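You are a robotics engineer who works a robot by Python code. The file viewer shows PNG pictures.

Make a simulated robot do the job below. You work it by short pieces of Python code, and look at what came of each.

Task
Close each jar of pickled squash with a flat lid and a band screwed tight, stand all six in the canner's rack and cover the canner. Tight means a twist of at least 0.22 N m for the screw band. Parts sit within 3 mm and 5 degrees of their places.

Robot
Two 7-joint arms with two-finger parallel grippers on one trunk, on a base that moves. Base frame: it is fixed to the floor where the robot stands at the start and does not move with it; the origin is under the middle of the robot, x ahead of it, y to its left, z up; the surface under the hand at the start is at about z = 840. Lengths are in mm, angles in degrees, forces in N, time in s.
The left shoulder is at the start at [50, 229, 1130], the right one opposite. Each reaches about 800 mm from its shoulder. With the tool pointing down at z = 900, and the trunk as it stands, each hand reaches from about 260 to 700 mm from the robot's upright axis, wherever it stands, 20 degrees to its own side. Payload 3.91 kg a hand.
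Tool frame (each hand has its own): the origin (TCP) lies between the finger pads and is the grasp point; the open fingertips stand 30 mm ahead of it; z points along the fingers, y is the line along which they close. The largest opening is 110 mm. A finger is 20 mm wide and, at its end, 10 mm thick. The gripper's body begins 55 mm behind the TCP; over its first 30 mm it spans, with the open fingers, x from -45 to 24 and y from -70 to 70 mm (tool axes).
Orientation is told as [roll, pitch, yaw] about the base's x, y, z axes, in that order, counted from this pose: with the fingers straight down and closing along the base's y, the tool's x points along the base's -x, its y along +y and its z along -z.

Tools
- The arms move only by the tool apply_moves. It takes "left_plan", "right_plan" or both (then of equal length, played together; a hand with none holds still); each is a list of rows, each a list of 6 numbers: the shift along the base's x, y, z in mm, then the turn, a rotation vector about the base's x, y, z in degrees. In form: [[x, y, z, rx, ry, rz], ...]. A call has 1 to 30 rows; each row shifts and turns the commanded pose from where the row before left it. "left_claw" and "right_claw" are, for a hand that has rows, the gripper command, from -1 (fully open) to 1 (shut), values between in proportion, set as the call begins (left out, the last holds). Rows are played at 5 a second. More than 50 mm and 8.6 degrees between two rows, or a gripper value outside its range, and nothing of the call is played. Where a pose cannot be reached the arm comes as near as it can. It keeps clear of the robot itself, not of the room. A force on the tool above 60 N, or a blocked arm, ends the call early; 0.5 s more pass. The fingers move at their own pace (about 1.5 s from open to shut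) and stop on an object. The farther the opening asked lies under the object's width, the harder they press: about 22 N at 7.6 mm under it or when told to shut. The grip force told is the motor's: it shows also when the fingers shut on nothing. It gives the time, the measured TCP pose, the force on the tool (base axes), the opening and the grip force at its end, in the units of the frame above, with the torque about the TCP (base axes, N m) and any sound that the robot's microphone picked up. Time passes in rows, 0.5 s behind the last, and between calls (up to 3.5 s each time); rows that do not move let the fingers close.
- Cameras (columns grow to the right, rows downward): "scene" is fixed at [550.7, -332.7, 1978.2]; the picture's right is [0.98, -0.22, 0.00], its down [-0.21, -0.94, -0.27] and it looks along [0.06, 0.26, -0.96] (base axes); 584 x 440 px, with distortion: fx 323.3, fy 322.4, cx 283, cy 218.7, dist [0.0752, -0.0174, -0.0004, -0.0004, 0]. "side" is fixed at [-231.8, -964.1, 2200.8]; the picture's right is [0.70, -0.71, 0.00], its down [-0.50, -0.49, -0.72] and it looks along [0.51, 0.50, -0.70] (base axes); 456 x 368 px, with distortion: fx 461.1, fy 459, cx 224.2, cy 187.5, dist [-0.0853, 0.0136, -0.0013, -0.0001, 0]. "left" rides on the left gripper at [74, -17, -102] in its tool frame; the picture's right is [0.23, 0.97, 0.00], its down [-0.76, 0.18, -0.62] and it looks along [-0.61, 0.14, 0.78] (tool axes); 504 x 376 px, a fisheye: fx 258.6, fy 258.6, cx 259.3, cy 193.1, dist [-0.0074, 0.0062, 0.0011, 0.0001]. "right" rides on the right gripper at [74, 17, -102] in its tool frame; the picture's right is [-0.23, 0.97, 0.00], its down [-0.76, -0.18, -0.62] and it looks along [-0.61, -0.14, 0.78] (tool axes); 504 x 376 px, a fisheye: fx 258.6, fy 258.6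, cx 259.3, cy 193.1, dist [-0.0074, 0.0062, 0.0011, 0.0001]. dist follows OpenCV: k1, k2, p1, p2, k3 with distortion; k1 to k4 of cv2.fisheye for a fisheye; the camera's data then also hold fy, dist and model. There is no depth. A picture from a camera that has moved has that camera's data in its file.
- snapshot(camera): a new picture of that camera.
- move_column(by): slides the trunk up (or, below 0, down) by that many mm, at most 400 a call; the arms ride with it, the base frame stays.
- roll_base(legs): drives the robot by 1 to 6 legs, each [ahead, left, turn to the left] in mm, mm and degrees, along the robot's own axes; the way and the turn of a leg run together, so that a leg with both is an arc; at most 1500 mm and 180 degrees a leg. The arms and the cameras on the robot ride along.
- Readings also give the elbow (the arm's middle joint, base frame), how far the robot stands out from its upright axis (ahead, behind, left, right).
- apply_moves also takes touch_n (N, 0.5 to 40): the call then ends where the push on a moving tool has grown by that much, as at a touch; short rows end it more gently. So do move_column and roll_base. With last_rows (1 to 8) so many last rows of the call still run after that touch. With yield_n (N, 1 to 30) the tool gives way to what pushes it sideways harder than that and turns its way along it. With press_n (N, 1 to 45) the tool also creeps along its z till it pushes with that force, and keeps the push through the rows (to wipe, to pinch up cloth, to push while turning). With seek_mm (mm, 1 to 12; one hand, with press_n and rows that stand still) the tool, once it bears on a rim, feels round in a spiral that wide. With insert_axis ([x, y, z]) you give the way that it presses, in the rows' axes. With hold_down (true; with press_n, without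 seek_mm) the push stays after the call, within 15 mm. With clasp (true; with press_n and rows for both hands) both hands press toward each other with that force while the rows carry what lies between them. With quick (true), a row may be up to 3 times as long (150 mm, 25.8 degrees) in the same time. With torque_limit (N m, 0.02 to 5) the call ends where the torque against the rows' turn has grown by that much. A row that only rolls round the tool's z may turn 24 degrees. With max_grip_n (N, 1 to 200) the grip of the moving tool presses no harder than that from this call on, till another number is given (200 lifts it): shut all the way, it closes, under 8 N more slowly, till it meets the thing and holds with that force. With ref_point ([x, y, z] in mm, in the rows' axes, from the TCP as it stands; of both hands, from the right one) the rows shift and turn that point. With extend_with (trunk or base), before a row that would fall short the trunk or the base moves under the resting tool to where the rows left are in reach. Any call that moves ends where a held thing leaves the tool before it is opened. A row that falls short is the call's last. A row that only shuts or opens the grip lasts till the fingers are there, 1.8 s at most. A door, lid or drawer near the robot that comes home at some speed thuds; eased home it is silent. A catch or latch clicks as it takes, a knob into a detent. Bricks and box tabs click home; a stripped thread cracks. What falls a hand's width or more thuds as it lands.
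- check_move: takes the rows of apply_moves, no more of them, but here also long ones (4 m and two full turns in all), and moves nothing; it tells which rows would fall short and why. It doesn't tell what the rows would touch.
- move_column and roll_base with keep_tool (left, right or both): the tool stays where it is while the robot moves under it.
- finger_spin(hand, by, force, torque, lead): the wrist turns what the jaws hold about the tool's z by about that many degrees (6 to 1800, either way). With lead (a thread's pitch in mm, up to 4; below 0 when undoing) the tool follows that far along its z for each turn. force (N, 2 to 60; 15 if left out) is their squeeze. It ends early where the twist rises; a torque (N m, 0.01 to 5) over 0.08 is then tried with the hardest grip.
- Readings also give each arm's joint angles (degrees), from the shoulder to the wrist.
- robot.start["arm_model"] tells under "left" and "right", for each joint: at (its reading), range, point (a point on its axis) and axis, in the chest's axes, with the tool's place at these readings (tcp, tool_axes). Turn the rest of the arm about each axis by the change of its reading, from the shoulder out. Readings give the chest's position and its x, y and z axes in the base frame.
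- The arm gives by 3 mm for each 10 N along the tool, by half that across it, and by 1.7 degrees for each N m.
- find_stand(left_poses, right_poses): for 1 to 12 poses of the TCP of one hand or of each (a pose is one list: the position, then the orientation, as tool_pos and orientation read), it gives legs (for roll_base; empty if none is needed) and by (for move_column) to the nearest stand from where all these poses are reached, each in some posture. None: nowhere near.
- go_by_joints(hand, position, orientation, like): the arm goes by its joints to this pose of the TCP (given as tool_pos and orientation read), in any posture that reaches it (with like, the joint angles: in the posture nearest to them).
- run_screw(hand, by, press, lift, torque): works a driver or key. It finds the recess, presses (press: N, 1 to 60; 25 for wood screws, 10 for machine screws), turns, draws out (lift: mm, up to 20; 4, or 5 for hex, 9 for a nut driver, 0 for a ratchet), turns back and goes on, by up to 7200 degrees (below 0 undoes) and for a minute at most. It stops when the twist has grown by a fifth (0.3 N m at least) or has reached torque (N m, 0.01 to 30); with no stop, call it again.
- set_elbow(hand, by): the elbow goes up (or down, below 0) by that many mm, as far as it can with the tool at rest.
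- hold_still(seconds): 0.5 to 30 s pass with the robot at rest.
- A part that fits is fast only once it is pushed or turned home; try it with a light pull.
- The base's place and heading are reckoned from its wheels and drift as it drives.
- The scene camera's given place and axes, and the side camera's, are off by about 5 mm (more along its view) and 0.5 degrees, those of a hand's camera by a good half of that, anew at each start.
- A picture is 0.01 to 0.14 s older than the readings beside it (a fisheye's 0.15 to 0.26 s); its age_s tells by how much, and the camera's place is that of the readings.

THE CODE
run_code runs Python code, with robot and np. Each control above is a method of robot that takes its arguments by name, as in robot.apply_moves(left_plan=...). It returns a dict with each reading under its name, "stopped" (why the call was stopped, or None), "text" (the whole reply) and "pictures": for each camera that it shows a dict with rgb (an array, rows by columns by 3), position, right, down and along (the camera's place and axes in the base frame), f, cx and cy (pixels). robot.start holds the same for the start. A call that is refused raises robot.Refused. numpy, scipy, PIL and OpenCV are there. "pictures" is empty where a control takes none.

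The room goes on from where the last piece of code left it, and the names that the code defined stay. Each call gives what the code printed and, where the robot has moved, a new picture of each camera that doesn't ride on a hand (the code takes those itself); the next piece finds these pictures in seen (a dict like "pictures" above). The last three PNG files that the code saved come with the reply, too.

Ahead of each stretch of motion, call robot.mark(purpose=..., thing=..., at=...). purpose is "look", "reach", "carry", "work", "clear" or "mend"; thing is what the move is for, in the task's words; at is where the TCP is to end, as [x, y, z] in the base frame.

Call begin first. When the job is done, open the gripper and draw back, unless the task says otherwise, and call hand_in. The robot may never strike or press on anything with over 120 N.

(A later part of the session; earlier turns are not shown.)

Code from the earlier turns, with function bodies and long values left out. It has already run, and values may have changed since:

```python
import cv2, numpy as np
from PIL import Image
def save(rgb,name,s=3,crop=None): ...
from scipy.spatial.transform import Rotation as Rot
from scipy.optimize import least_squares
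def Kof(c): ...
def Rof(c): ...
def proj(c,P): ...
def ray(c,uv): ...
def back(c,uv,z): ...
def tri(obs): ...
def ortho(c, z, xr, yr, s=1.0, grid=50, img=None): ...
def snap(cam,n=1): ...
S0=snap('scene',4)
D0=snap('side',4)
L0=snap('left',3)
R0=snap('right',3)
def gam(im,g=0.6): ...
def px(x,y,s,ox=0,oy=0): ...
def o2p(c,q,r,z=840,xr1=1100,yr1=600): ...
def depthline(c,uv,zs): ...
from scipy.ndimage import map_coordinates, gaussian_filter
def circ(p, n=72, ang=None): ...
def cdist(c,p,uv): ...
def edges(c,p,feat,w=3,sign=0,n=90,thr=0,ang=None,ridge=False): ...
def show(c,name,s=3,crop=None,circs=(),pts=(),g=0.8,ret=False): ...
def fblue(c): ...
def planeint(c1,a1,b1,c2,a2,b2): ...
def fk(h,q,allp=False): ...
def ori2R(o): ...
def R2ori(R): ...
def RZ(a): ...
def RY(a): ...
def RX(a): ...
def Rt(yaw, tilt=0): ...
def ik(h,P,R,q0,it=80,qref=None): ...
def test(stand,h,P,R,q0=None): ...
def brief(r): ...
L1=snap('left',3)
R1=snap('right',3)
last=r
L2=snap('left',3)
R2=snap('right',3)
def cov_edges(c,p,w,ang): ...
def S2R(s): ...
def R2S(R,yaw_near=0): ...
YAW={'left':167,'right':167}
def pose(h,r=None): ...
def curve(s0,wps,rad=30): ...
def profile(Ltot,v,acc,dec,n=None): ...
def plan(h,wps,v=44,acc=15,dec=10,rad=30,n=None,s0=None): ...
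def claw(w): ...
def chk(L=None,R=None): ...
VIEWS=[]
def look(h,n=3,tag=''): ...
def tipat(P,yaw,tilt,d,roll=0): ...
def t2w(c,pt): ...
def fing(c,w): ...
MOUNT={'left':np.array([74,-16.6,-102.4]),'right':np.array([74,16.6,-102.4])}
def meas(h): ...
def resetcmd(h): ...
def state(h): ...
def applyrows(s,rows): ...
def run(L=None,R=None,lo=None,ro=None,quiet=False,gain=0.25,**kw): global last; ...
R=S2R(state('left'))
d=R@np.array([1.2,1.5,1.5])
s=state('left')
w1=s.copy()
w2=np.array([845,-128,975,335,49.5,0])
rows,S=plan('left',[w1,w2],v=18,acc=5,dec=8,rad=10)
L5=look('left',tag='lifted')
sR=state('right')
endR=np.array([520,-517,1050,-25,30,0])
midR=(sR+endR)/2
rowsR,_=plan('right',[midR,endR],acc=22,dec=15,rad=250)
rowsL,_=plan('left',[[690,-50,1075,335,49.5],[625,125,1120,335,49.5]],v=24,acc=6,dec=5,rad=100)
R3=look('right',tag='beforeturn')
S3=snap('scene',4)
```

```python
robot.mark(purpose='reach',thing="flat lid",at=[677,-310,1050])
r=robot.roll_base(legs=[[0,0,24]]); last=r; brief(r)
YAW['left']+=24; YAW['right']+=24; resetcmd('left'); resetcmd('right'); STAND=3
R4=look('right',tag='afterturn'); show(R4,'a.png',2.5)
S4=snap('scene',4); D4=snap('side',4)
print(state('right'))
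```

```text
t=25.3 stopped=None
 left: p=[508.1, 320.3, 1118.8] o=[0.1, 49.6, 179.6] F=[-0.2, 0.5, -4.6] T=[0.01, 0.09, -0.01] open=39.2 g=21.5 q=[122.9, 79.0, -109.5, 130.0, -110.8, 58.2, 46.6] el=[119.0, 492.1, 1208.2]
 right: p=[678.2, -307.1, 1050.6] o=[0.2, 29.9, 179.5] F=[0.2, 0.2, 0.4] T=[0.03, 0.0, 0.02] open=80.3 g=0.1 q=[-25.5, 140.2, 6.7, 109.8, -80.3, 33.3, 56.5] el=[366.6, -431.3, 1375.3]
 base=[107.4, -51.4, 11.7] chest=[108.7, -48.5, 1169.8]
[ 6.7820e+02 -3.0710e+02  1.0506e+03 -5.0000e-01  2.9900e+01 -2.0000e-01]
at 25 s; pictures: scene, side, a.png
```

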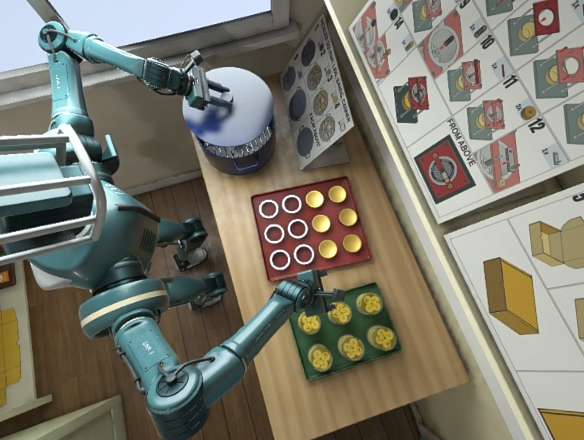

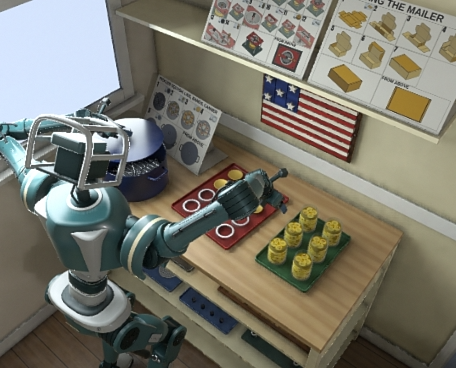

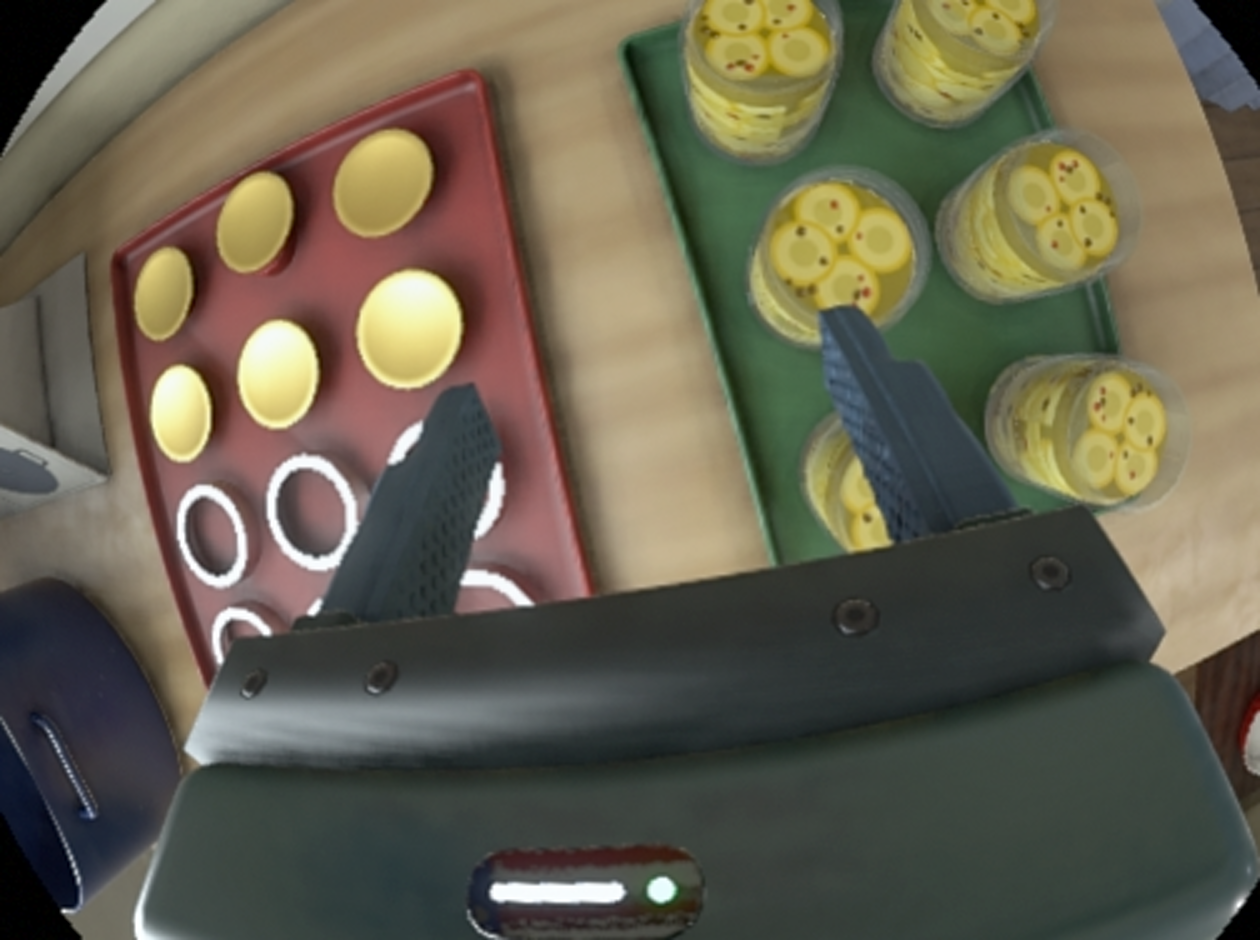

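```python
show(R4,'a.png',6,(280,40,490,220),g=1)
show(R3,'b.png',6,(30,20,250,200),g=1)
show(R4,'c.png',8,(40,40,200,200),g=1)
```

```text
at 25 s; pictures: a.png, b.png, c.png
```

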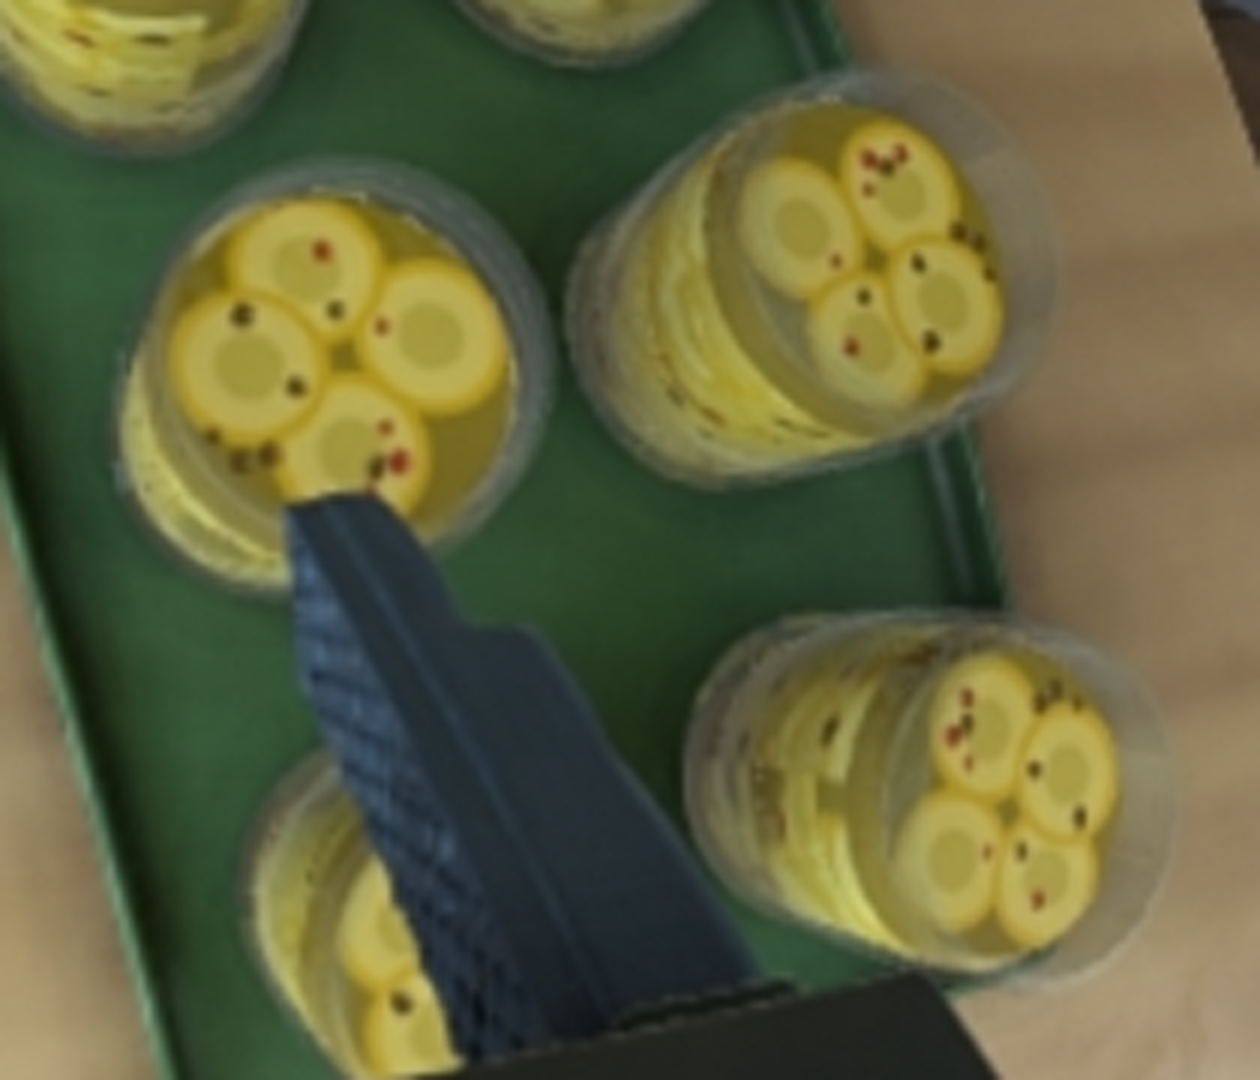

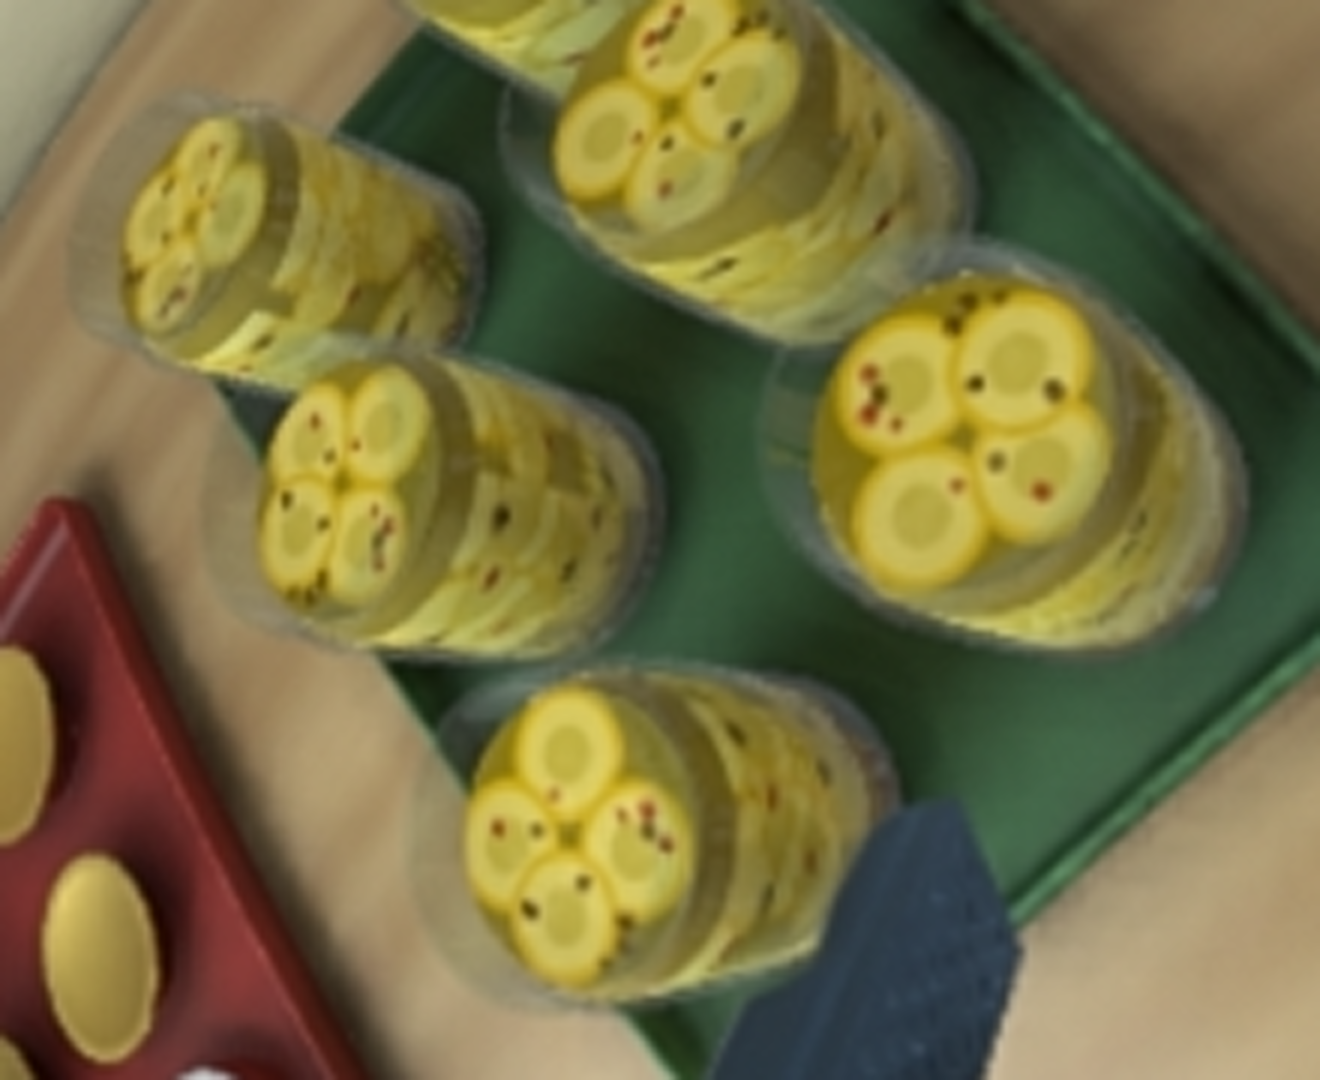

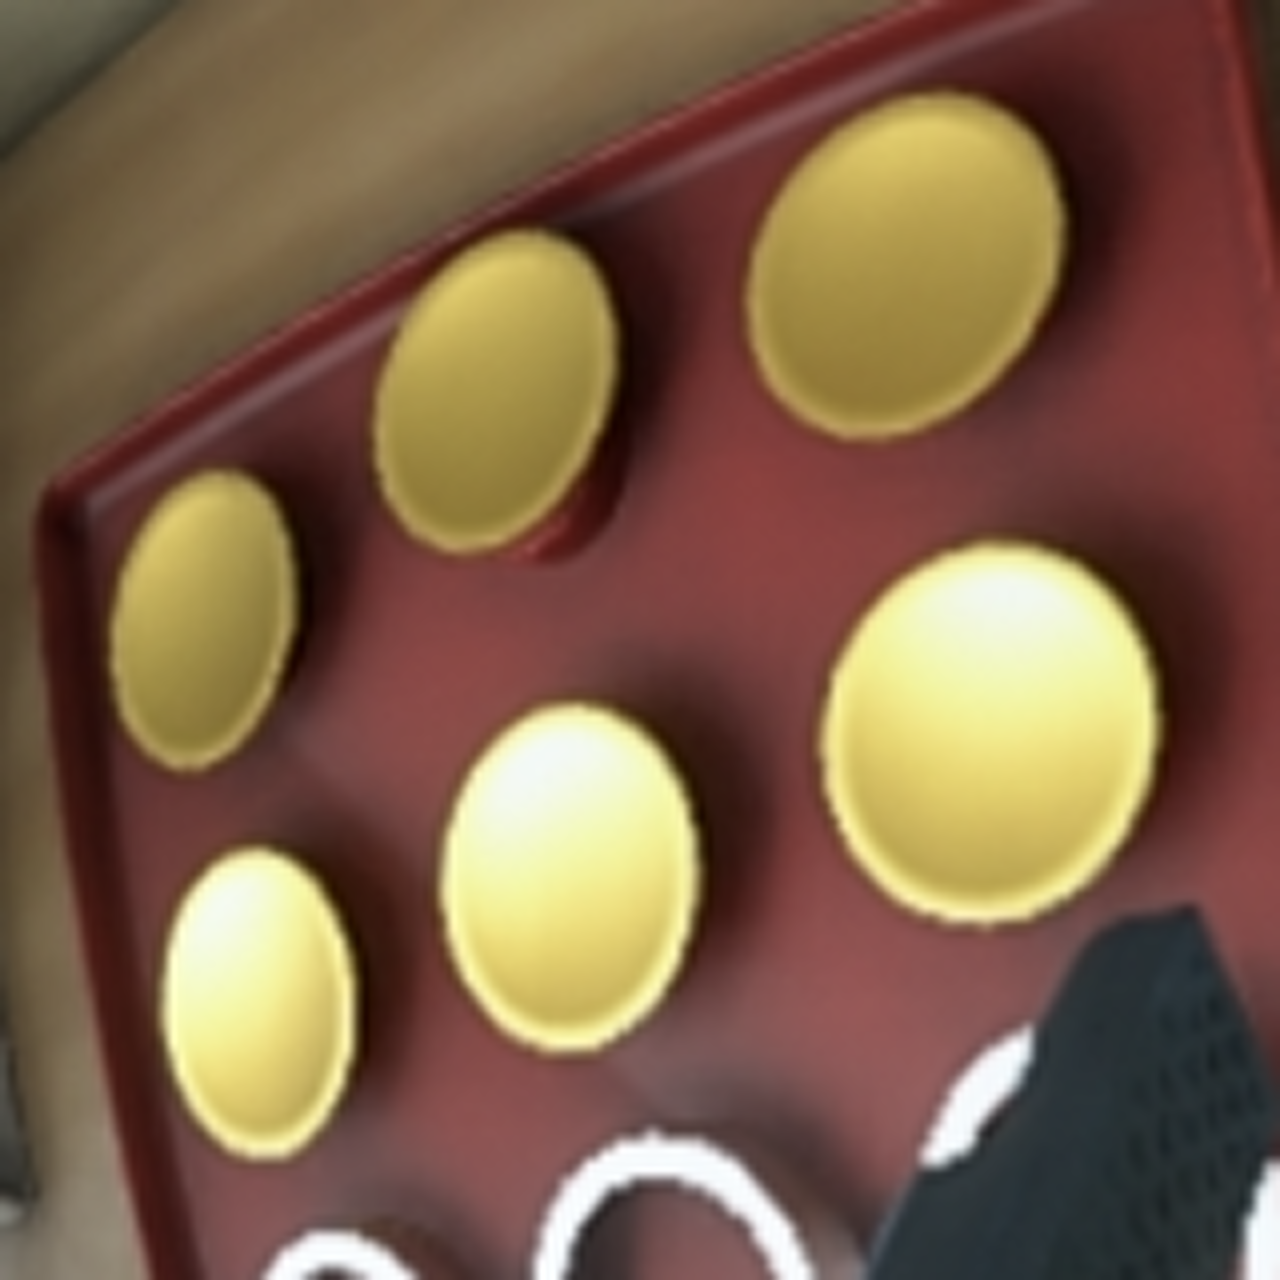

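```python
def fgreen(c):
    if 'fg' not in c: c['fg']=gaussian_filter(c['rgb'][...,1].astype(float),0.4)
    return c['fg']
def fitcirc(c,p,feat=None,sign=-1,thr=8,wmm=(9,4,2.5),ang=None,fixr=False,n=72):
    feat=fgreen(c) if feat is None else feat; p=np.array(p,float); r0=p[3]
    mmpx=np.linalg.norm(p[:3]-c['position'])/c['f']; e=[]
    for w in wmm:
        e=edges(c,p,feat,max(1.6,w/mmpx),sign,n=n,thr=thr,ang=ang)
        if len(e)<12: return None
        r=least_squares(lambda x:np.r_[cdist(c,[x[0],x[1],p[2],x[2]],e),(x[2]-r0)*(30 if fixr or w>5 else .3)],[p[0],p[1],p[3]],loss='cauchy',f_scale=max(.4,.3*mmpx))
        p[[0,1,3]]=r.x
    res=r.fun[:-1]; inl=np.abs(res)<max(.7,.4*mmpx)
    return dict(p=p,cov=inl.sum()/(n if ang is None else len(ang)),rms=res[inl].std() if inl.any() else 9,uv=proj(c,p[:3]),e=e[inl])
def patch(c,P,half=36,s=3,img=None):
    g=np.arange(-half*s,half*s+1)/s; X,Y=np.meshgrid(-g,-g,indexing='ij')
    uv=proj(c,np.stack([P[0]+X,P[1]+Y,np.full_like(X,P[2])],-1)).astype(np.float32)
    return cv2.remap(c['rgb'] if img is None else img,uv[...,0],uv[...,1],cv2.INTER_CUBIC)
JZ=935.
J0={'j00':[622,-387],'j10':[722,-381],'j20':[821,-375],'j01':[627,-492],'j11':[727,-485],'j21':[827,-478]}
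pc=back(R3,px(963,440,6,30,20),JZ)[0]; print(pc)
TPL=patch(R3,pc,36,3)
def hp(im):
    g=im[...,:2].astype(np.float32).mean(2); return gaussian_filter(g,1)-gaussian_filter(g,9)
def matchjar(c,P,angs=np.arange(0,360,4),srch=10,R=21):
    im=hp(patch(c,P,R+srch+2,3)); T=hp(TPL); n=R*3; c0=T.shape[0]//2
    yy,xx=np.mgrid[-n:n+1,-n:n+1]; M=(xx**2+yy**2<=n*n).astype(np.float32); best=(-2,)
    def go(a):
        Tr=cv2.warpAffine(T,cv2.getRotationMatrix2D((c0,c0),float(a),1),T.shape[::-1])[c0-n:c0+n+1,c0-n:c0+n+1]
        m=np.nan_to_num(cv2.matchTemplate(im,Tr,cv2.TM_CCORR_NORMED,mask=M),posinf=0,neginf=0); k=np.unravel_index(m.argmax(),m.shape); return (m[k],a,k,m)
    best=max((go(a) for a in angs),key=lambda t:t[0]); best=max((go(a) for a in best[1]+np.arange(-3,3.1,1)),key=lambda t:t[0])
    sc_,a,k,m=best; k=np.array(k,float); i,j=k.astype(int)
    if 0<i<m.shape[0]-1 and 0<j<m.shape[1]-1:
        k[0]+=.5*(m[i-1,j]-m[i+1,j])/(m[i-1,j]-2*m[i,j]+m[i+1,j]); k[1]+=.5*(m[i,j-1]-m[i,j+1])/(m[i,j-1]-2*m[i,j]+m[i,j+1])
    d=(k-(m.shape[0]-1)/2)/3; Q=np.array([P[0]-d[0],P[1]-d[1],P[2]])
    return dict(p=Q,score=float(sc_),ang=a,uv=proj(c,Q))
def inimg(c,P,m=8):
    uv=proj(c,P); X=(np.asarray(P)-c['position'])@c['along']
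    return X>0 and m<uv[0]<c['rgb'].shape[1]-m and m<uv[1]<(c['rgb'].shape[0]-m if c['model']!='fisheye' else 235)
for nm,c in [('R4',R4),('R3',R3),('R2',R2),('R1',R1),('S3',S3),('L2',L2)]:
    for k,xy in J0.items():
        P=[*xy,JZ]
        if inimg(c,P):
            m=matchjar(c,P); print(nm,k,m['p'].round(1),round(m['score'],2),m['ang'])
save(TPL,'a.png',4)
```

```text
[ 632.52193044 -497.22769389  935.        ]
R4 j00 [ 627.7 -377.2  935. ] 0.29 245.0
R4 j10 [ 731.  -379.9  935. ] 0.96 161.0
R4 j20 [ 826.8 -373.3  935. ] 0.56 110.0
R4 j01 [ 638.  -488.2  935. ] 0.98 1.0
R4 j11 [ 736.1 -479.4  935. ] 0.98 311.0
R3 j00 [ 629.4 -394.3  935. ] 0.97 210.0
R3 j10 [ 727.  -389.5  935. ] 0.96 160.0
R3 j20 [ 823.3 -384.   935. ] 0.9 110.0
R3 j01 [ 632.5 -497.2  935. ] 0.99 0.0
R3 j11 [ 731.  -489.5  935. ] 0.97 310.0
R2 j00 [ 621.1 -384.4  935. ] 0.9 211.0
R2 j10 [ 718.  -378.6  935. ] 0.74 160.0
R2 j01 [ 624.7 -487.7  935. ] 0.87 1.0
R1 j00 [ 625.5 -384.9  935. ] 0.9 210.0
R1 j10 [ 723.3 -379.2  935. ] 0.85 160.0
R1 j01 [ 623.  -484.1  935. ] 0.3 336.0
R1 j11 [ 727.9 -479.5  935. ] 0.79 310.0
S3 j00 [ 623.2 -388.3  935. ] 0.82 211.0
S3 j10 [ 722.8 -382.9  935. ] 0.83 161.0
S3 j20 [ 821.2 -376.6  935. ] 0.81 110.0
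S3 j01 [ 627.  -493.8  935. ] 0.86 1.0
S3 j11 [ 727.7 -485.2  935. ] 0.83 310.0
S3 j21 [ 828.7 -477.6  935. ] 0.84 260.0
L2 j00 [ 625.8 -379.4  935. ] 0.91 210.0
L2 j10 [ 723.5 -374.7  935. ] 0.41 157.0
L2 j20 [ 809.  -376.7  935. ] 0.27 158.0
L2 j01 [ 629.3 -482.2  935. ] 0.85 1.0
L2 j11 [ 727.6 -474.4  935. ] 0.79 311.0
L2 j21 [ 824.3 -467.4  935. ] 0.31 286.0
at 25 s; pictures: a.png
```

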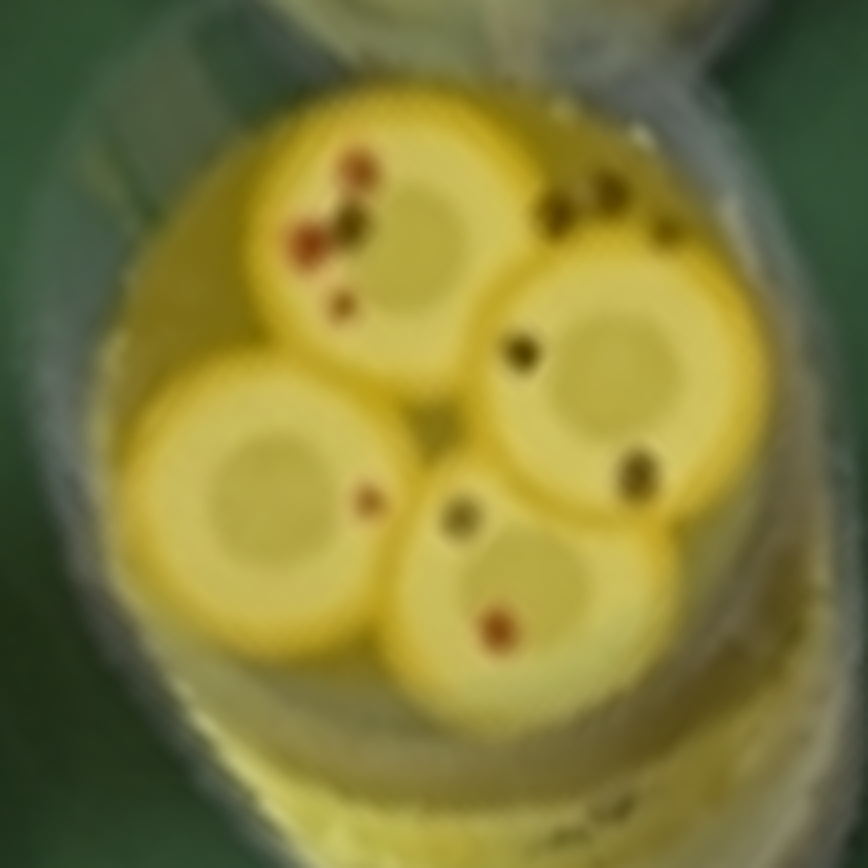

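```python
JANG={'j00':210,'j10':160,'j20':110,'j01':0,'j11':310,'j21':260}
OBJ={k:np.array([*v,938.]) for k,v in J0.items()}
for i,x in enumerate((575,662)):
    for j,y in enumerate((22,-74,-169)): OBJ[f'b{i}{j}']=np.array([x,y,864.])
for i,x in enumerate((746,832)):
    for j,y in enumerate((22,-74,-169)): OBJ[f'l{i}{j}']=np.array([x,y,866.])
OBJ['l11'][0]+=9
RAD={'b':36.,'l':33.}
for c,h,st in((L0,'left',0),(R0,'right',0),(L1,'left',1),(R1,'right',1)):
    c['hand']=h; c['stand']=st; c['tag']='early'
L0['tool']=pose('left',robot.start); R0['tool']=pose('right',robot.start)
L1['tool']=(np.array([554.4,34.2,1180.1]),ori2R([0,0,-.1])); R1['tool']=(np.array([495.8,-304.3,1183.9]),ori2R([-.1,-.1,0]))
VIEWS[:0]=[L0,R0,L1,R1]
for c,h in((S0,'scene'),(S3,'scene'),(D0,'side'),(D4,'side')): c['hand']=h; c['stand']=-1; c['tag']='fixed'; VIEWS.append(c)
def extract(c,names=None,cc=None,verbose=True,mincov=.8):
    cc=cc or c; c.setdefault('obs',{})
    for k in (names or OBJ):
        P=OBJ[k]
        if not inimg(cc,P): continue
        if k[0]=='j':
            m=matchjar(cc,P,angs=[JANG[k]],srch=13)
            if m['score']>(.75 if c['stand']>=0 else .6): c['obs'][k]=m['uv']
        else:
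            f=fitcirc(cc,[*P,RAD[k[0]]],wmm=(12,9,4,2.5) if k[0]=='l' else (12,8,3,2))
            if f and f['cov']>mincov and abs(f['p'][3]-RAD[k[0]])<2.5: c['obs'][k]=f['uv']; c.setdefault('rad',{})[k]=round(f['p'][3],1)
    if verbose: print(c['hand'],c['stand'],c['tag'],[k for k in c['obs'] if k[0]=='j'],c.get('rad'))
for c in VIEWS: extract(c)
```

```text
left 0 early [] {'b00': np.float64(34.4), 'b02': np.float64(34.4), 'b10': np.float64(34.3)}
right 0 early ['j00'] {'b02': np.float64(34.5), 'b12': np.float64(34.6)}
left 1 early ['j00', 'j10', 'j20'] {'b00': np.float64(34.4), 'b01': np.float64(34.3), 'b02': np.float64(34.3), 'b10': np.float64(34.4), 'b11': np.float64(34.3), 'b12': np.float64(34.5), 'l00': np.float64(31.8)}
right 1 early ['j00', 'j10', 'j11'] {'b00': np.float64(34.9), 'b01': np.float64(34.7), 'b02': np.float64(34.6), 'b10': np.float64(34.7)}
left 2 start ['j00', 'j01', 'j11'] {'b00': np.float64(34.8), 'b01': np.float64(34.6), 'b02': np.float64(34.4), 'b10': np.float64(34.5), 'b11': np.float64(34.5), 'b12': np.float64(34.4), 'l00': np.float64(31.8)}
right 2 start ['j00', 'j01'] {'b00': np.float64(34.7), 'b01': np.float64(34.6), 'b02': np.float64(34.5), 'b10': np.float64(34.6), 'b11': np.float64(34.6), 'l00': np.float64(31.9)}
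left 2 preknob ['j10', 'j20'] None
left 2 knob [] None
left 2 lifted [] None
right 2 beforeturn ['j00', 'j10', 'j20', 'j01', 'j11'] {'b12': np.float64(34.6), 'l01': np.float64(32.0), 'l02': np.float64(32.0), 'l11': np.float64(31.9), 'l12': np.float64(32.1)}
left 2 held [] None
right 3 afterturn ['j10', 'j01', 'j11'] {'b10': np.float64(34.7), 'b11': np.float64(34.4), 'l00': np.float64(31.8), 'l01': np.float64(31.7), 'l02': np.float64(31.6), 'l10': np.float64(31.8), 'l11': np.float64(31.7), 'l12': np.float64(31.6)}
scene -1 fixed ['j00', 'j10', 'j20', 'j01', 'j11', 'j21'] {'b00': np.float64(35.3), 'b01': np.float64(35.2), 'b02': np.float64(35.0), 'b10': np.float64(35.3), 'b11': np.float64(35.3), 'b12': np.float64(35.0), 'l00': np.float64(32.4)}
scene -1 fixed ['j00', 'j10', 'j20', 'j01', 'j11', 'j21'] {'b00': np.float64(35.3), 'b01': np.float64(35.1), 'b02': np.float64(35.1), 'b11': np.float64(35.1), 'b12': np.float64(35.0), 'l00': np.float64(32.1), 'l01': np.float64(32.1), 'l02': np.float64(32.1), 'l10': np.float64(32.0), 'l11': np.float64(32.1), 'l12': np.float64(31.9)}
side -1 fixed ['j00', 'j10', 'j01', 'j11', 'j21'] {'b12': np.float64(35.0), 'l00': np.float64(32.2)}
side -1 fixed ['j00', 'j10', 'j01', 'j11', 'j21'] {'b00': np.float64(35.1), 'b02': np.float64(34.8), 'b10': np.float64(35.0), 'l10': np.float64(31.9)}
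at 25 s; pictures: none, as the robot has not moved
```

```python
def gridzoom(c,x,y,s=16,hw=14,hh=22):
    im=show(c,'',s,(x-hw,y-hh,x+hw,y+hh),g=.8,ret=True)
    for u in range(x-hw,x+hw):
        for v in range(y-hh,y+hh):
            if u%5==0 and v%5==0: cv2.circle(im,(int((u-x+hw+.5)*s),int((v-y+hh+.5)*s)),1,(255,255,0),-1)
        if u%5==0: cv2.putText(im,str(u),(int((u-x+hw+.5)*s)-14,12),0,.45,(255,255,0),1)
    for v in range(y-hh,y+hh):
        if v%5==0: cv2.putText(im,str(v),(0,int((v-y+hh+.5)*s)+4),0,.45,(255,255,0),1)
    return im
Image.fromarray(np.vstack([np.hstack([gridzoom(R2,172,170),gridzoom(R2,356,135),gridzoom(R3,192,166)]),np.hstack([gridzoom(R3,332,137),gridzoom(L2,164,135),gridzoom(L2,350,172)])])).save('a.png')
```

```text
at 25 s; pictures: a.png
```

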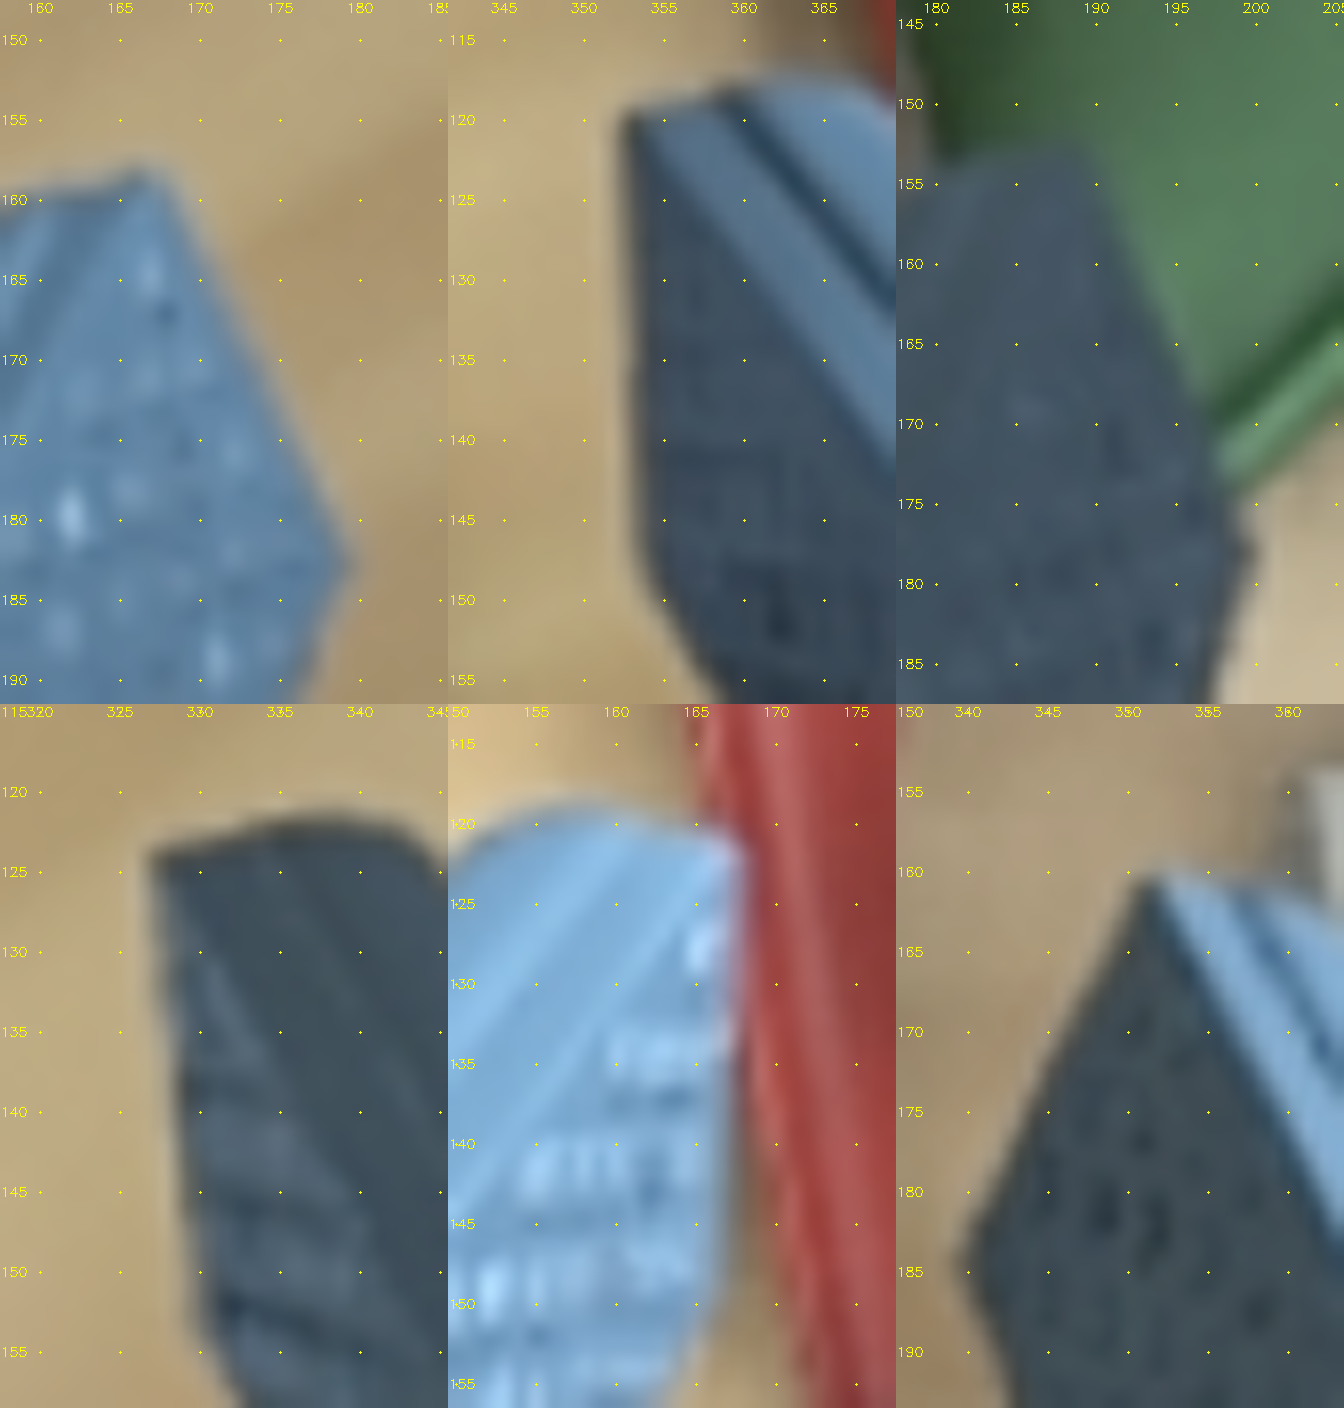

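```python
FING={'right':[(110.2,-1,10,(167.9,157.6)),(110.2,-1,-10,(179.9,182.8)),(110.2,1,10,(352.1,119.4)),(110.2,1,-10,(353.3,148.0)),
               (80.3,-1,10,(189.3,152.2)),(80.3,-1,-10,(200.2,178.0)),(80.3,1,10,(326.7,123.7)),(80.3,1,-10,(329.5,153.0))],
      'left':[(110,-1,10,(168.2,121.2)),(110,-1,-10,(166.8,150.0)),(110,1,10,(350.9,160.0)),(110,1,-10,(339.0,184.5)),
              (66.2,-1,10,tuple(px(316,154,7,160,105))),(66.2,1,10,tuple(px(1117,330,7,160,105))),(66.2,1,-10,tuple(px(1043,507,7,160,105)))]}
MR={}
for h in('left','right'):
    Ms=[Rof(c)@c['tool'][1] for c in VIEWS if c['hand']==h]; MR[h]=Rot.from_matrix(np.array(Ms)).mean().as_matrix()
    ps=np.array([(c['position']-c['tool'][0])@c['tool'][1] for c in VIEWS if c['hand']==h]); print(h,ps.mean(0),ps.std(0))
INTR={k:L0[k] for k in('f','fy','cx','cy','dist','model')}
def mkcam(P,R,base=INTR):
    c=dict(base); c['position']=P; c['right'],c['down'],c['along']=R; return c
def toolof(c):
    # mean of the tool reading and of the tool pose implied by the camera's reading
    h=c['hand']; R1_=Rof(c).T@MR[h]; P1=c['position']-R1_@MOUNT[h]
    if 'tfix' not in c:
        P2,R2_=c['tool']; Ps=[P1,P2]; Rs=[R1_,R2_]
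        if 'cmd' in c: Ps+=[c['cmd'][:3]]; Rs+=[S2R(c['cmd'])]
        c['tfix']=(np.mean(Ps,0),Rot.from_matrix(np.array(Rs)).mean().as_matrix())
    return c['tfix']
def rv(v): return Rot.from_rotvec(np.radians(v)).as_matrix()
CAL={'left':np.zeros(6),'right':np.zeros(6),'scene':np.zeros(6),'side':np.zeros(6)}
ODO={}
def camT(h,m): return MOUNT[h]+m[:3], MR[h]@rv(m[3:])
def odo(o,P,R):
    Q=RZ(o[2]); c0=np.array([110,-48,0.]); return Q@(P-c0)+c0+[o[0],o[1],0],Q@R
def camof(c,cal=None,od=None,dv=None,full=True):
    cal=cal or CAL; od=ODO if od is None else od; h=c['hand']
    if c['stand']<0:
        m=cal[h]; P,Rm=c['position']+m[:3],Rof(c)@rv(m[3:])
        if -1 in od: P,Rt_=odo(od[-1],P,Rm.T); Rm=Rt_.T
        out=mkcam(P,Rm,{k:c[k] for k in INTR})
    else:
        P,R=toolof(c); dv=c.get('dv',np.zeros(6)) if dv is None else dv
        P=P+dv[:3]; R=rv(dv[3:])@R
        if c['stand'] in od: P,R=odo(od[c['stand']],P,R)
        t,M=camT(h,cal[h]); out=mkcam(P+R@t,M@R.T); out['tool']=(P,R)
    if full: out['rgb']=c['rgb']; out['stand']=c['stand']
    return out
def toolcam(h,c=None):
    t,M=camT(h,CAL[h]); o=mkcam(t,M)
    if c is not None: o['rgb']=c['rgb']
    return o
FPAR=np.zeros(2)
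def BA(verbose=True):
    global ODO,FPAR
    V=[c for c in VIEWS if c.get('obs')]; names=sorted({k for c in V for k in c['obs']})
    stands=sorted({c['stand'] for c in V}-{STAND}); HV=[c for c in V if c['stand']>=0]
    types=sorted({k[0] for k in names})
    def unpack(x):
        cal={h:x[6*i:6*i+6] for i,h in enumerate(('left','right','scene','side'))}; i=24
        fp=x[i:i+2]; i+=2
        od={s:x[i+3*j:i+3*j+3] for j,s in enumerate(stands)}; i+=3*len(stands)
        dv={id(c):x[i+6*j:i+6*j+6] for j,c in enumerate(HV)}; i+=6*len(HV)
        zz={t:x[i+j] for j,t in enumerate(types)}; i+=len(types)
        ob={k:np.r_[x[i+2*j:i+2*j+2],zz[k[0]]] for j,k in enumerate(names)}
        return cal,fp,od,dv,ob
    def f(x):
        cal,fp,od,dv,ob=unpack(x); res=[]
        for c in V:
            cc=camof(c,cal,od,dv.get(id(c)),False); ks=list(c['obs'])
            res.append(((proj(cc,np.array([ob[k] for k in ks]))-np.array([c['obs'][k] for k in ks]))/.2).ravel())
        for h in('left','right'):
            t,M=camT(h,cal[h]); cc=mkcam(t,M)
            res.append(((proj(cc,np.array([[xx,s*(w/2+fp[0]),30+fp[1]] for w,s,xx,uv in FING[h]]))-np.array([q[3] for q in FING[h]]))/.6).ravel())
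            res.append(cal[h]/[2,2,2,.25,.25,.25])
        res+= [cal['scene']/[5,5,7,.4,.4,.4],cal['side']/[6,6,6,.4,.4,.4],fp/[.7,.5]]
        res+= [o/[6,6,.6] for o in od.values()]+[d/[.45,.45,.45,.07,.07,.07] for d in dv.values()]
        return np.concatenate(res)
    x0=np.r_[np.concatenate([CAL[h] for h in('left','right','scene','side')]),FPAR,np.concatenate([ODO.get(s,np.zeros(3)) for s in stands]),np.concatenate([c.get('dv',np.zeros(6)) for c in HV]),[OBJ[[k for k in names if k[0]==t][0]][2] for t in types],np.concatenate([OBJ[k][:2] for k in names])]
    r=least_squares(f,x0,loss='soft_l1',f_scale=2,max_nfev=25)
    cal,FPAR,ODO,dv,ob=unpack(r.x); CAL.update(cal); OBJ.update(ob)
    for c in HV: c['dv']=dv[id(c)]
    if verbose:
        print('chi',np.sqrt(np.mean(r.fun**2)).round(2),'fp',FPAR.round(2))
        for h in CAL: print(h,CAL[h].round(2))
        print({s:o.round(2).tolist() for s,o in ODO.items()}); print({k:v.round(1).tolist() for k,v in ob.items()})
        print([ (c['tag'],np.abs(c['dv'][:3]).max().round(1),np.abs(c['dv'][3:]).max().round(2)) for c in HV if np.abs(c['dv'][:3]).max()>.9 or np.abs(c['dv'][3:]).max()>.15])
import time; t0=time.time(); BA(); print(time.time()-t0)
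for c in VIEWS: extract(c,cc=camof(c),verbose=False)
BA()
```

```text
left [  73.17535091  -16.74262133 -101.98424826] [0.82790176 0.87298718 0.54479393]
right [  73.94003953   16.82495189 -102.8710751 ] [1.31778052 0.59618934 0.39933408]
chi 0.62 fp [ 1.03 -1.58]
left [ 0.12 -1.12 -2.29  0.04  0.12  0.08]
right [-1.01  0.41 -1.54 -0.12  0.22 -0.15]
scene [ 2.09  1.83 -3.37 -0.05  0.1  -0.04]
side [-2.53 -3.33  2.44  0.05  0.01  0.06]
{-1: [-0.24, -1.32, 0.05], 0: [-2.88, 0.76, 0.08], 1: [-4.36, 0.08, 0.18], 2: [-4.45, -0.84, 0.26]}
{'b00': [578.4, 19.6, 861.6], 'b01': [578.6, -74.5, 861.6], 'b02': [578.7, -168.6, 861.6], 'b10': [663.5, 19.7, 861.6], 'b11': [663.6, -74.5, 861.6], 'b12': [663.9, -168.4, 861.6], 'j00': [627.4, -386.6, 929.4], 'j01': [631.3, -492.2, 929.4], 'j10': [727.3, -381.1, 929.4], 'j11': [732.2, -483.4, 929.4], 'j20': [825.9, -374.5, 929.4], 'j21': [833.7, -475.8, 929.4], 'l00': [748.3, 19.6, 864.1], 'l01': [749.1, -74.1, 864.1], 'l02': [748.9, -168.5, 864.1], 'l10': [833.3, 19.6, 864.1], 'l11': [848.2, -72.7, 864.1], 'l12': [836.5, -167.2, 864.1]}
[('preknob', np.float64(0.9), np.float64(0.12)), ('beforeturn', np.float64(0.4), np.float64(0.25)), ('afterturn', np.float64(2.8), np.float64(0.07))]
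13.55018949508667
chi 0.57 fp [ 0.81 -0.28]
left [-0.37 -0.86 -0.37 -0.05  0.05  0.1 ]
right [-1.41  0.29  0.23 -0.12  0.17 -0.12]
scene [ 2.93  1.78 -5.58  0.02  0.11 -0.02]
side [-2.03 -2.77  0.72  0.1   0.03  0.09]
{-1: [2.09, -0.17, 0.07], 0: [0.99, 0.68, 0.08], 1: [-0.57, 0.45, 0.14], 2: [-0.49, -0.24, 0.22]}
{'b00': [582.0, 19.4, 860.0], 'b01': [582.2, -74.6, 860.0], 'b02': [582.3, -168.7, 860.0], 'b10': [667.0, 19.5, 860.0], 'b11': [667.1, -74.6, 860.0], 'b12': [667.4, -168.5, 860.0], 'j00': [630.8, -386.5, 928.0], 'j01': [635.0, -492.1, 928.0], 'j10': [730.6, -380.8, 928.0], 'j11': [735.6, -483.3, 928.0], 'j20': [829.1, -374.3, 928.0], 'j21': [837.1, -475.7, 928.0], 'l00': [751.8, 19.4, 862.3], 'l01': [752.5, -74.2, 862.3], 'l02': [752.3, -168.5, 862.3], 'l10': [836.7, 19.5, 862.3], 'l11': [851.6, -72.8, 862.3], 'l12': [839.9, -167.3, 862.3]}
[('preknob', np.float64(2.6), np.float64(0.17)), ('lifted', np.float64(1.1), np.float64(0.08)), ('beforeturn', np.float64(0.5), np.float64(0.29))]
at 25 s; pictures: none, as the robot has not moved
```

```python
def resid():
    for c in VIEWS:
        if c.get('obs'):
            cc=camof(c); print(c['hand'],c['tag'],c.get('dv',np.zeros(1)).round(2).tolist(),{k:np.round(proj(cc,OBJ[k])-uv,1).tolist() for k,uv in c['obs'].items() if np.abs(proj(cc,OBJ[k])-uv).max()>.3})
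for c in VIEWS: c['obs']={}; extract(c,cc=camof(c),verbose=False)
BA(); resid()
c4=camof(R4); c3=camof(R3)
rim=[(c4,'j11',[px(*q,6,280,40) for q in[(880,72),(960,100),(1025,165),(1058,260),(1045,345)]]),
     (c4,'j01',[px(*q,6,280,40) for q in[(1040,622),(1130,680),(1175,790),(1145,900),(1075,970)]]),
     (c4,'j10',[px(*q,6,280,40) for q in[(260,172),(360,157),(470,200),(540,290),(555,380),(520,485)]]),
     (c3,'j00',[px(*q,6,30,20) for q in[(450,712),(412,790),(413,880),(450,965)]]),
     (c3,'j10',[px(*q,6,30,20) for q in[(205,470),(203,550),(250,620)]]),
     (c3,'j20',[px(*q,6,30,20) for q in[(160,93),(100,150),(70,230),(85,310)]]),
     (c3,'j01',[px(*q,6,30,20) for q in[(760,400),(760,470),(790,545)]])]
def joff(k,o): a=np.radians(JANG[k]); return np.array([o[0]*np.cos(a)-o[1]*np.sin(a),o[0]*np.sin(a)+o[1]*np.cos(a)])
r=least_squares(lambda x:np.concatenate([cdist(c,[*(OBJ[k][:2]+joff(k,x[2:])),x[0],x[1]],np.array(e)) for c,k,e in rim]),[945,31,0,0]); print(r.x,r.fun.round(1))
JR=r.x
cs=lambda: [[*(OBJ[k][:2]+joff(k,JR[2:])),z,rr] for k in J0 for z,rr in((JR[0],JR[1]),(846,34))]
show(c4,'a.png',6,(280,40,490,220),cs(),g=.8); show(c3,'b.png',6,(30,20,250,200),cs(),g=.8)
```

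```text
chi 0.57 fp [ 0.81 -0.28]
left [-0.4  -0.85 -0.37 -0.05  0.04  0.1 ]
right [-1.41  0.29  0.22 -0.12  0.17 -0.12]
scene [ 2.96  1.84 -5.62  0.02  0.12 -0.02]
side [-2.17 -2.81  0.65  0.11  0.04  0.09]
{-1: [1.99, -0.13, 0.07], 0: [1.04, 0.7, 0.08], 1: [-0.55, 0.44, 0.14], 2: [-0.47, -0.24, 0.22]}
{'b00': [582.0, 19.3, 860.0], 'b01': [582.2, -74.6, 860.0], 'b02': [582.3, -168.7, 860.0], 'b10': [667.0, 19.4, 860.0], 'b11': [667.1, -74.7, 860.0], 'b12': [667.4, -168.5, 860.0], 'j00': [630.8, -386.5, 928.0], 'j01': [635.0, -492.1, 928.0], 'j10': [730.6, -380.8, 928.0], 'j11': [735.6, -483.3, 928.0], 'j20': [829.1, -374.3, 928.0], 'j21': [837.1, -475.7, 928.0], 'l00': [751.8, 19.4, 862.4], 'l01': [752.5, -74.2, 862.4], 'l02': [752.3, -168.5, 862.4], 'l10': [836.7, 19.4, 862.4], 'l11': [851.6, -72.8, 862.4], 'l12': [839.9, -167.3, 862.4]}
[('preknob', np.float64(2.6), np.float64(0.17)), ('lifted', np.float64(1.1), np.float64(0.08)), ('beforeturn', np.float64(0.4), np.float64(0.29))]
left early [0.16, 0.05, 0.07, -0.01, -0.01, 0.04] {}
right early [-0.15, -0.05, -0.16, 0.01, 0.03, -0.02] {}
left early [-0.07, 0.21, 0.33, -0.02, 0.01, 0.05] {}
right early [0.07, -0.21, -0.5, -0.03, 0.02, -0.07] {}
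left start [0.02, 0.04, -0.05, 0.04, -0.01, -0.06] {}
right start [0.19, -0.62, 0.21, -0.03, -0.06, -0.1] {}
left preknob [-2.59, 0.01, 0.02, -0.0, 0.01, -0.17] {}
left lifted [1.05, 0.06, -0.1, 0.01, -0.01, 0.08] {}
right beforeturn [-0.04, 0.45, -0.07, -0.07, 0.03, 0.29] {}
right afterturn [-0.01, -0.0, 0.22, -0.01, -0.01, -0.0] {}
scene fixed [0.0] {}
scene fixed [0.0] {}
side fixed [0.0] {}
side fixed [0.0] {}
[9.44105104e+02 3.00842827e+01 1.70097892e+00 3.01470013e-01] [-1.5 -1.5 -0.5 -0.   0.   2.7 -0.9 -0.2 -2.3 -2.   0.8  0.2  0.2  0.3
  0.5  1.5 -0.  -0.2 -0.7  0.3  0.1  0.5  0.2  1.   2.3  1.  -2.8  0.5
  0.   0.5]
at 25 s; pictures: a.png, b.png
```

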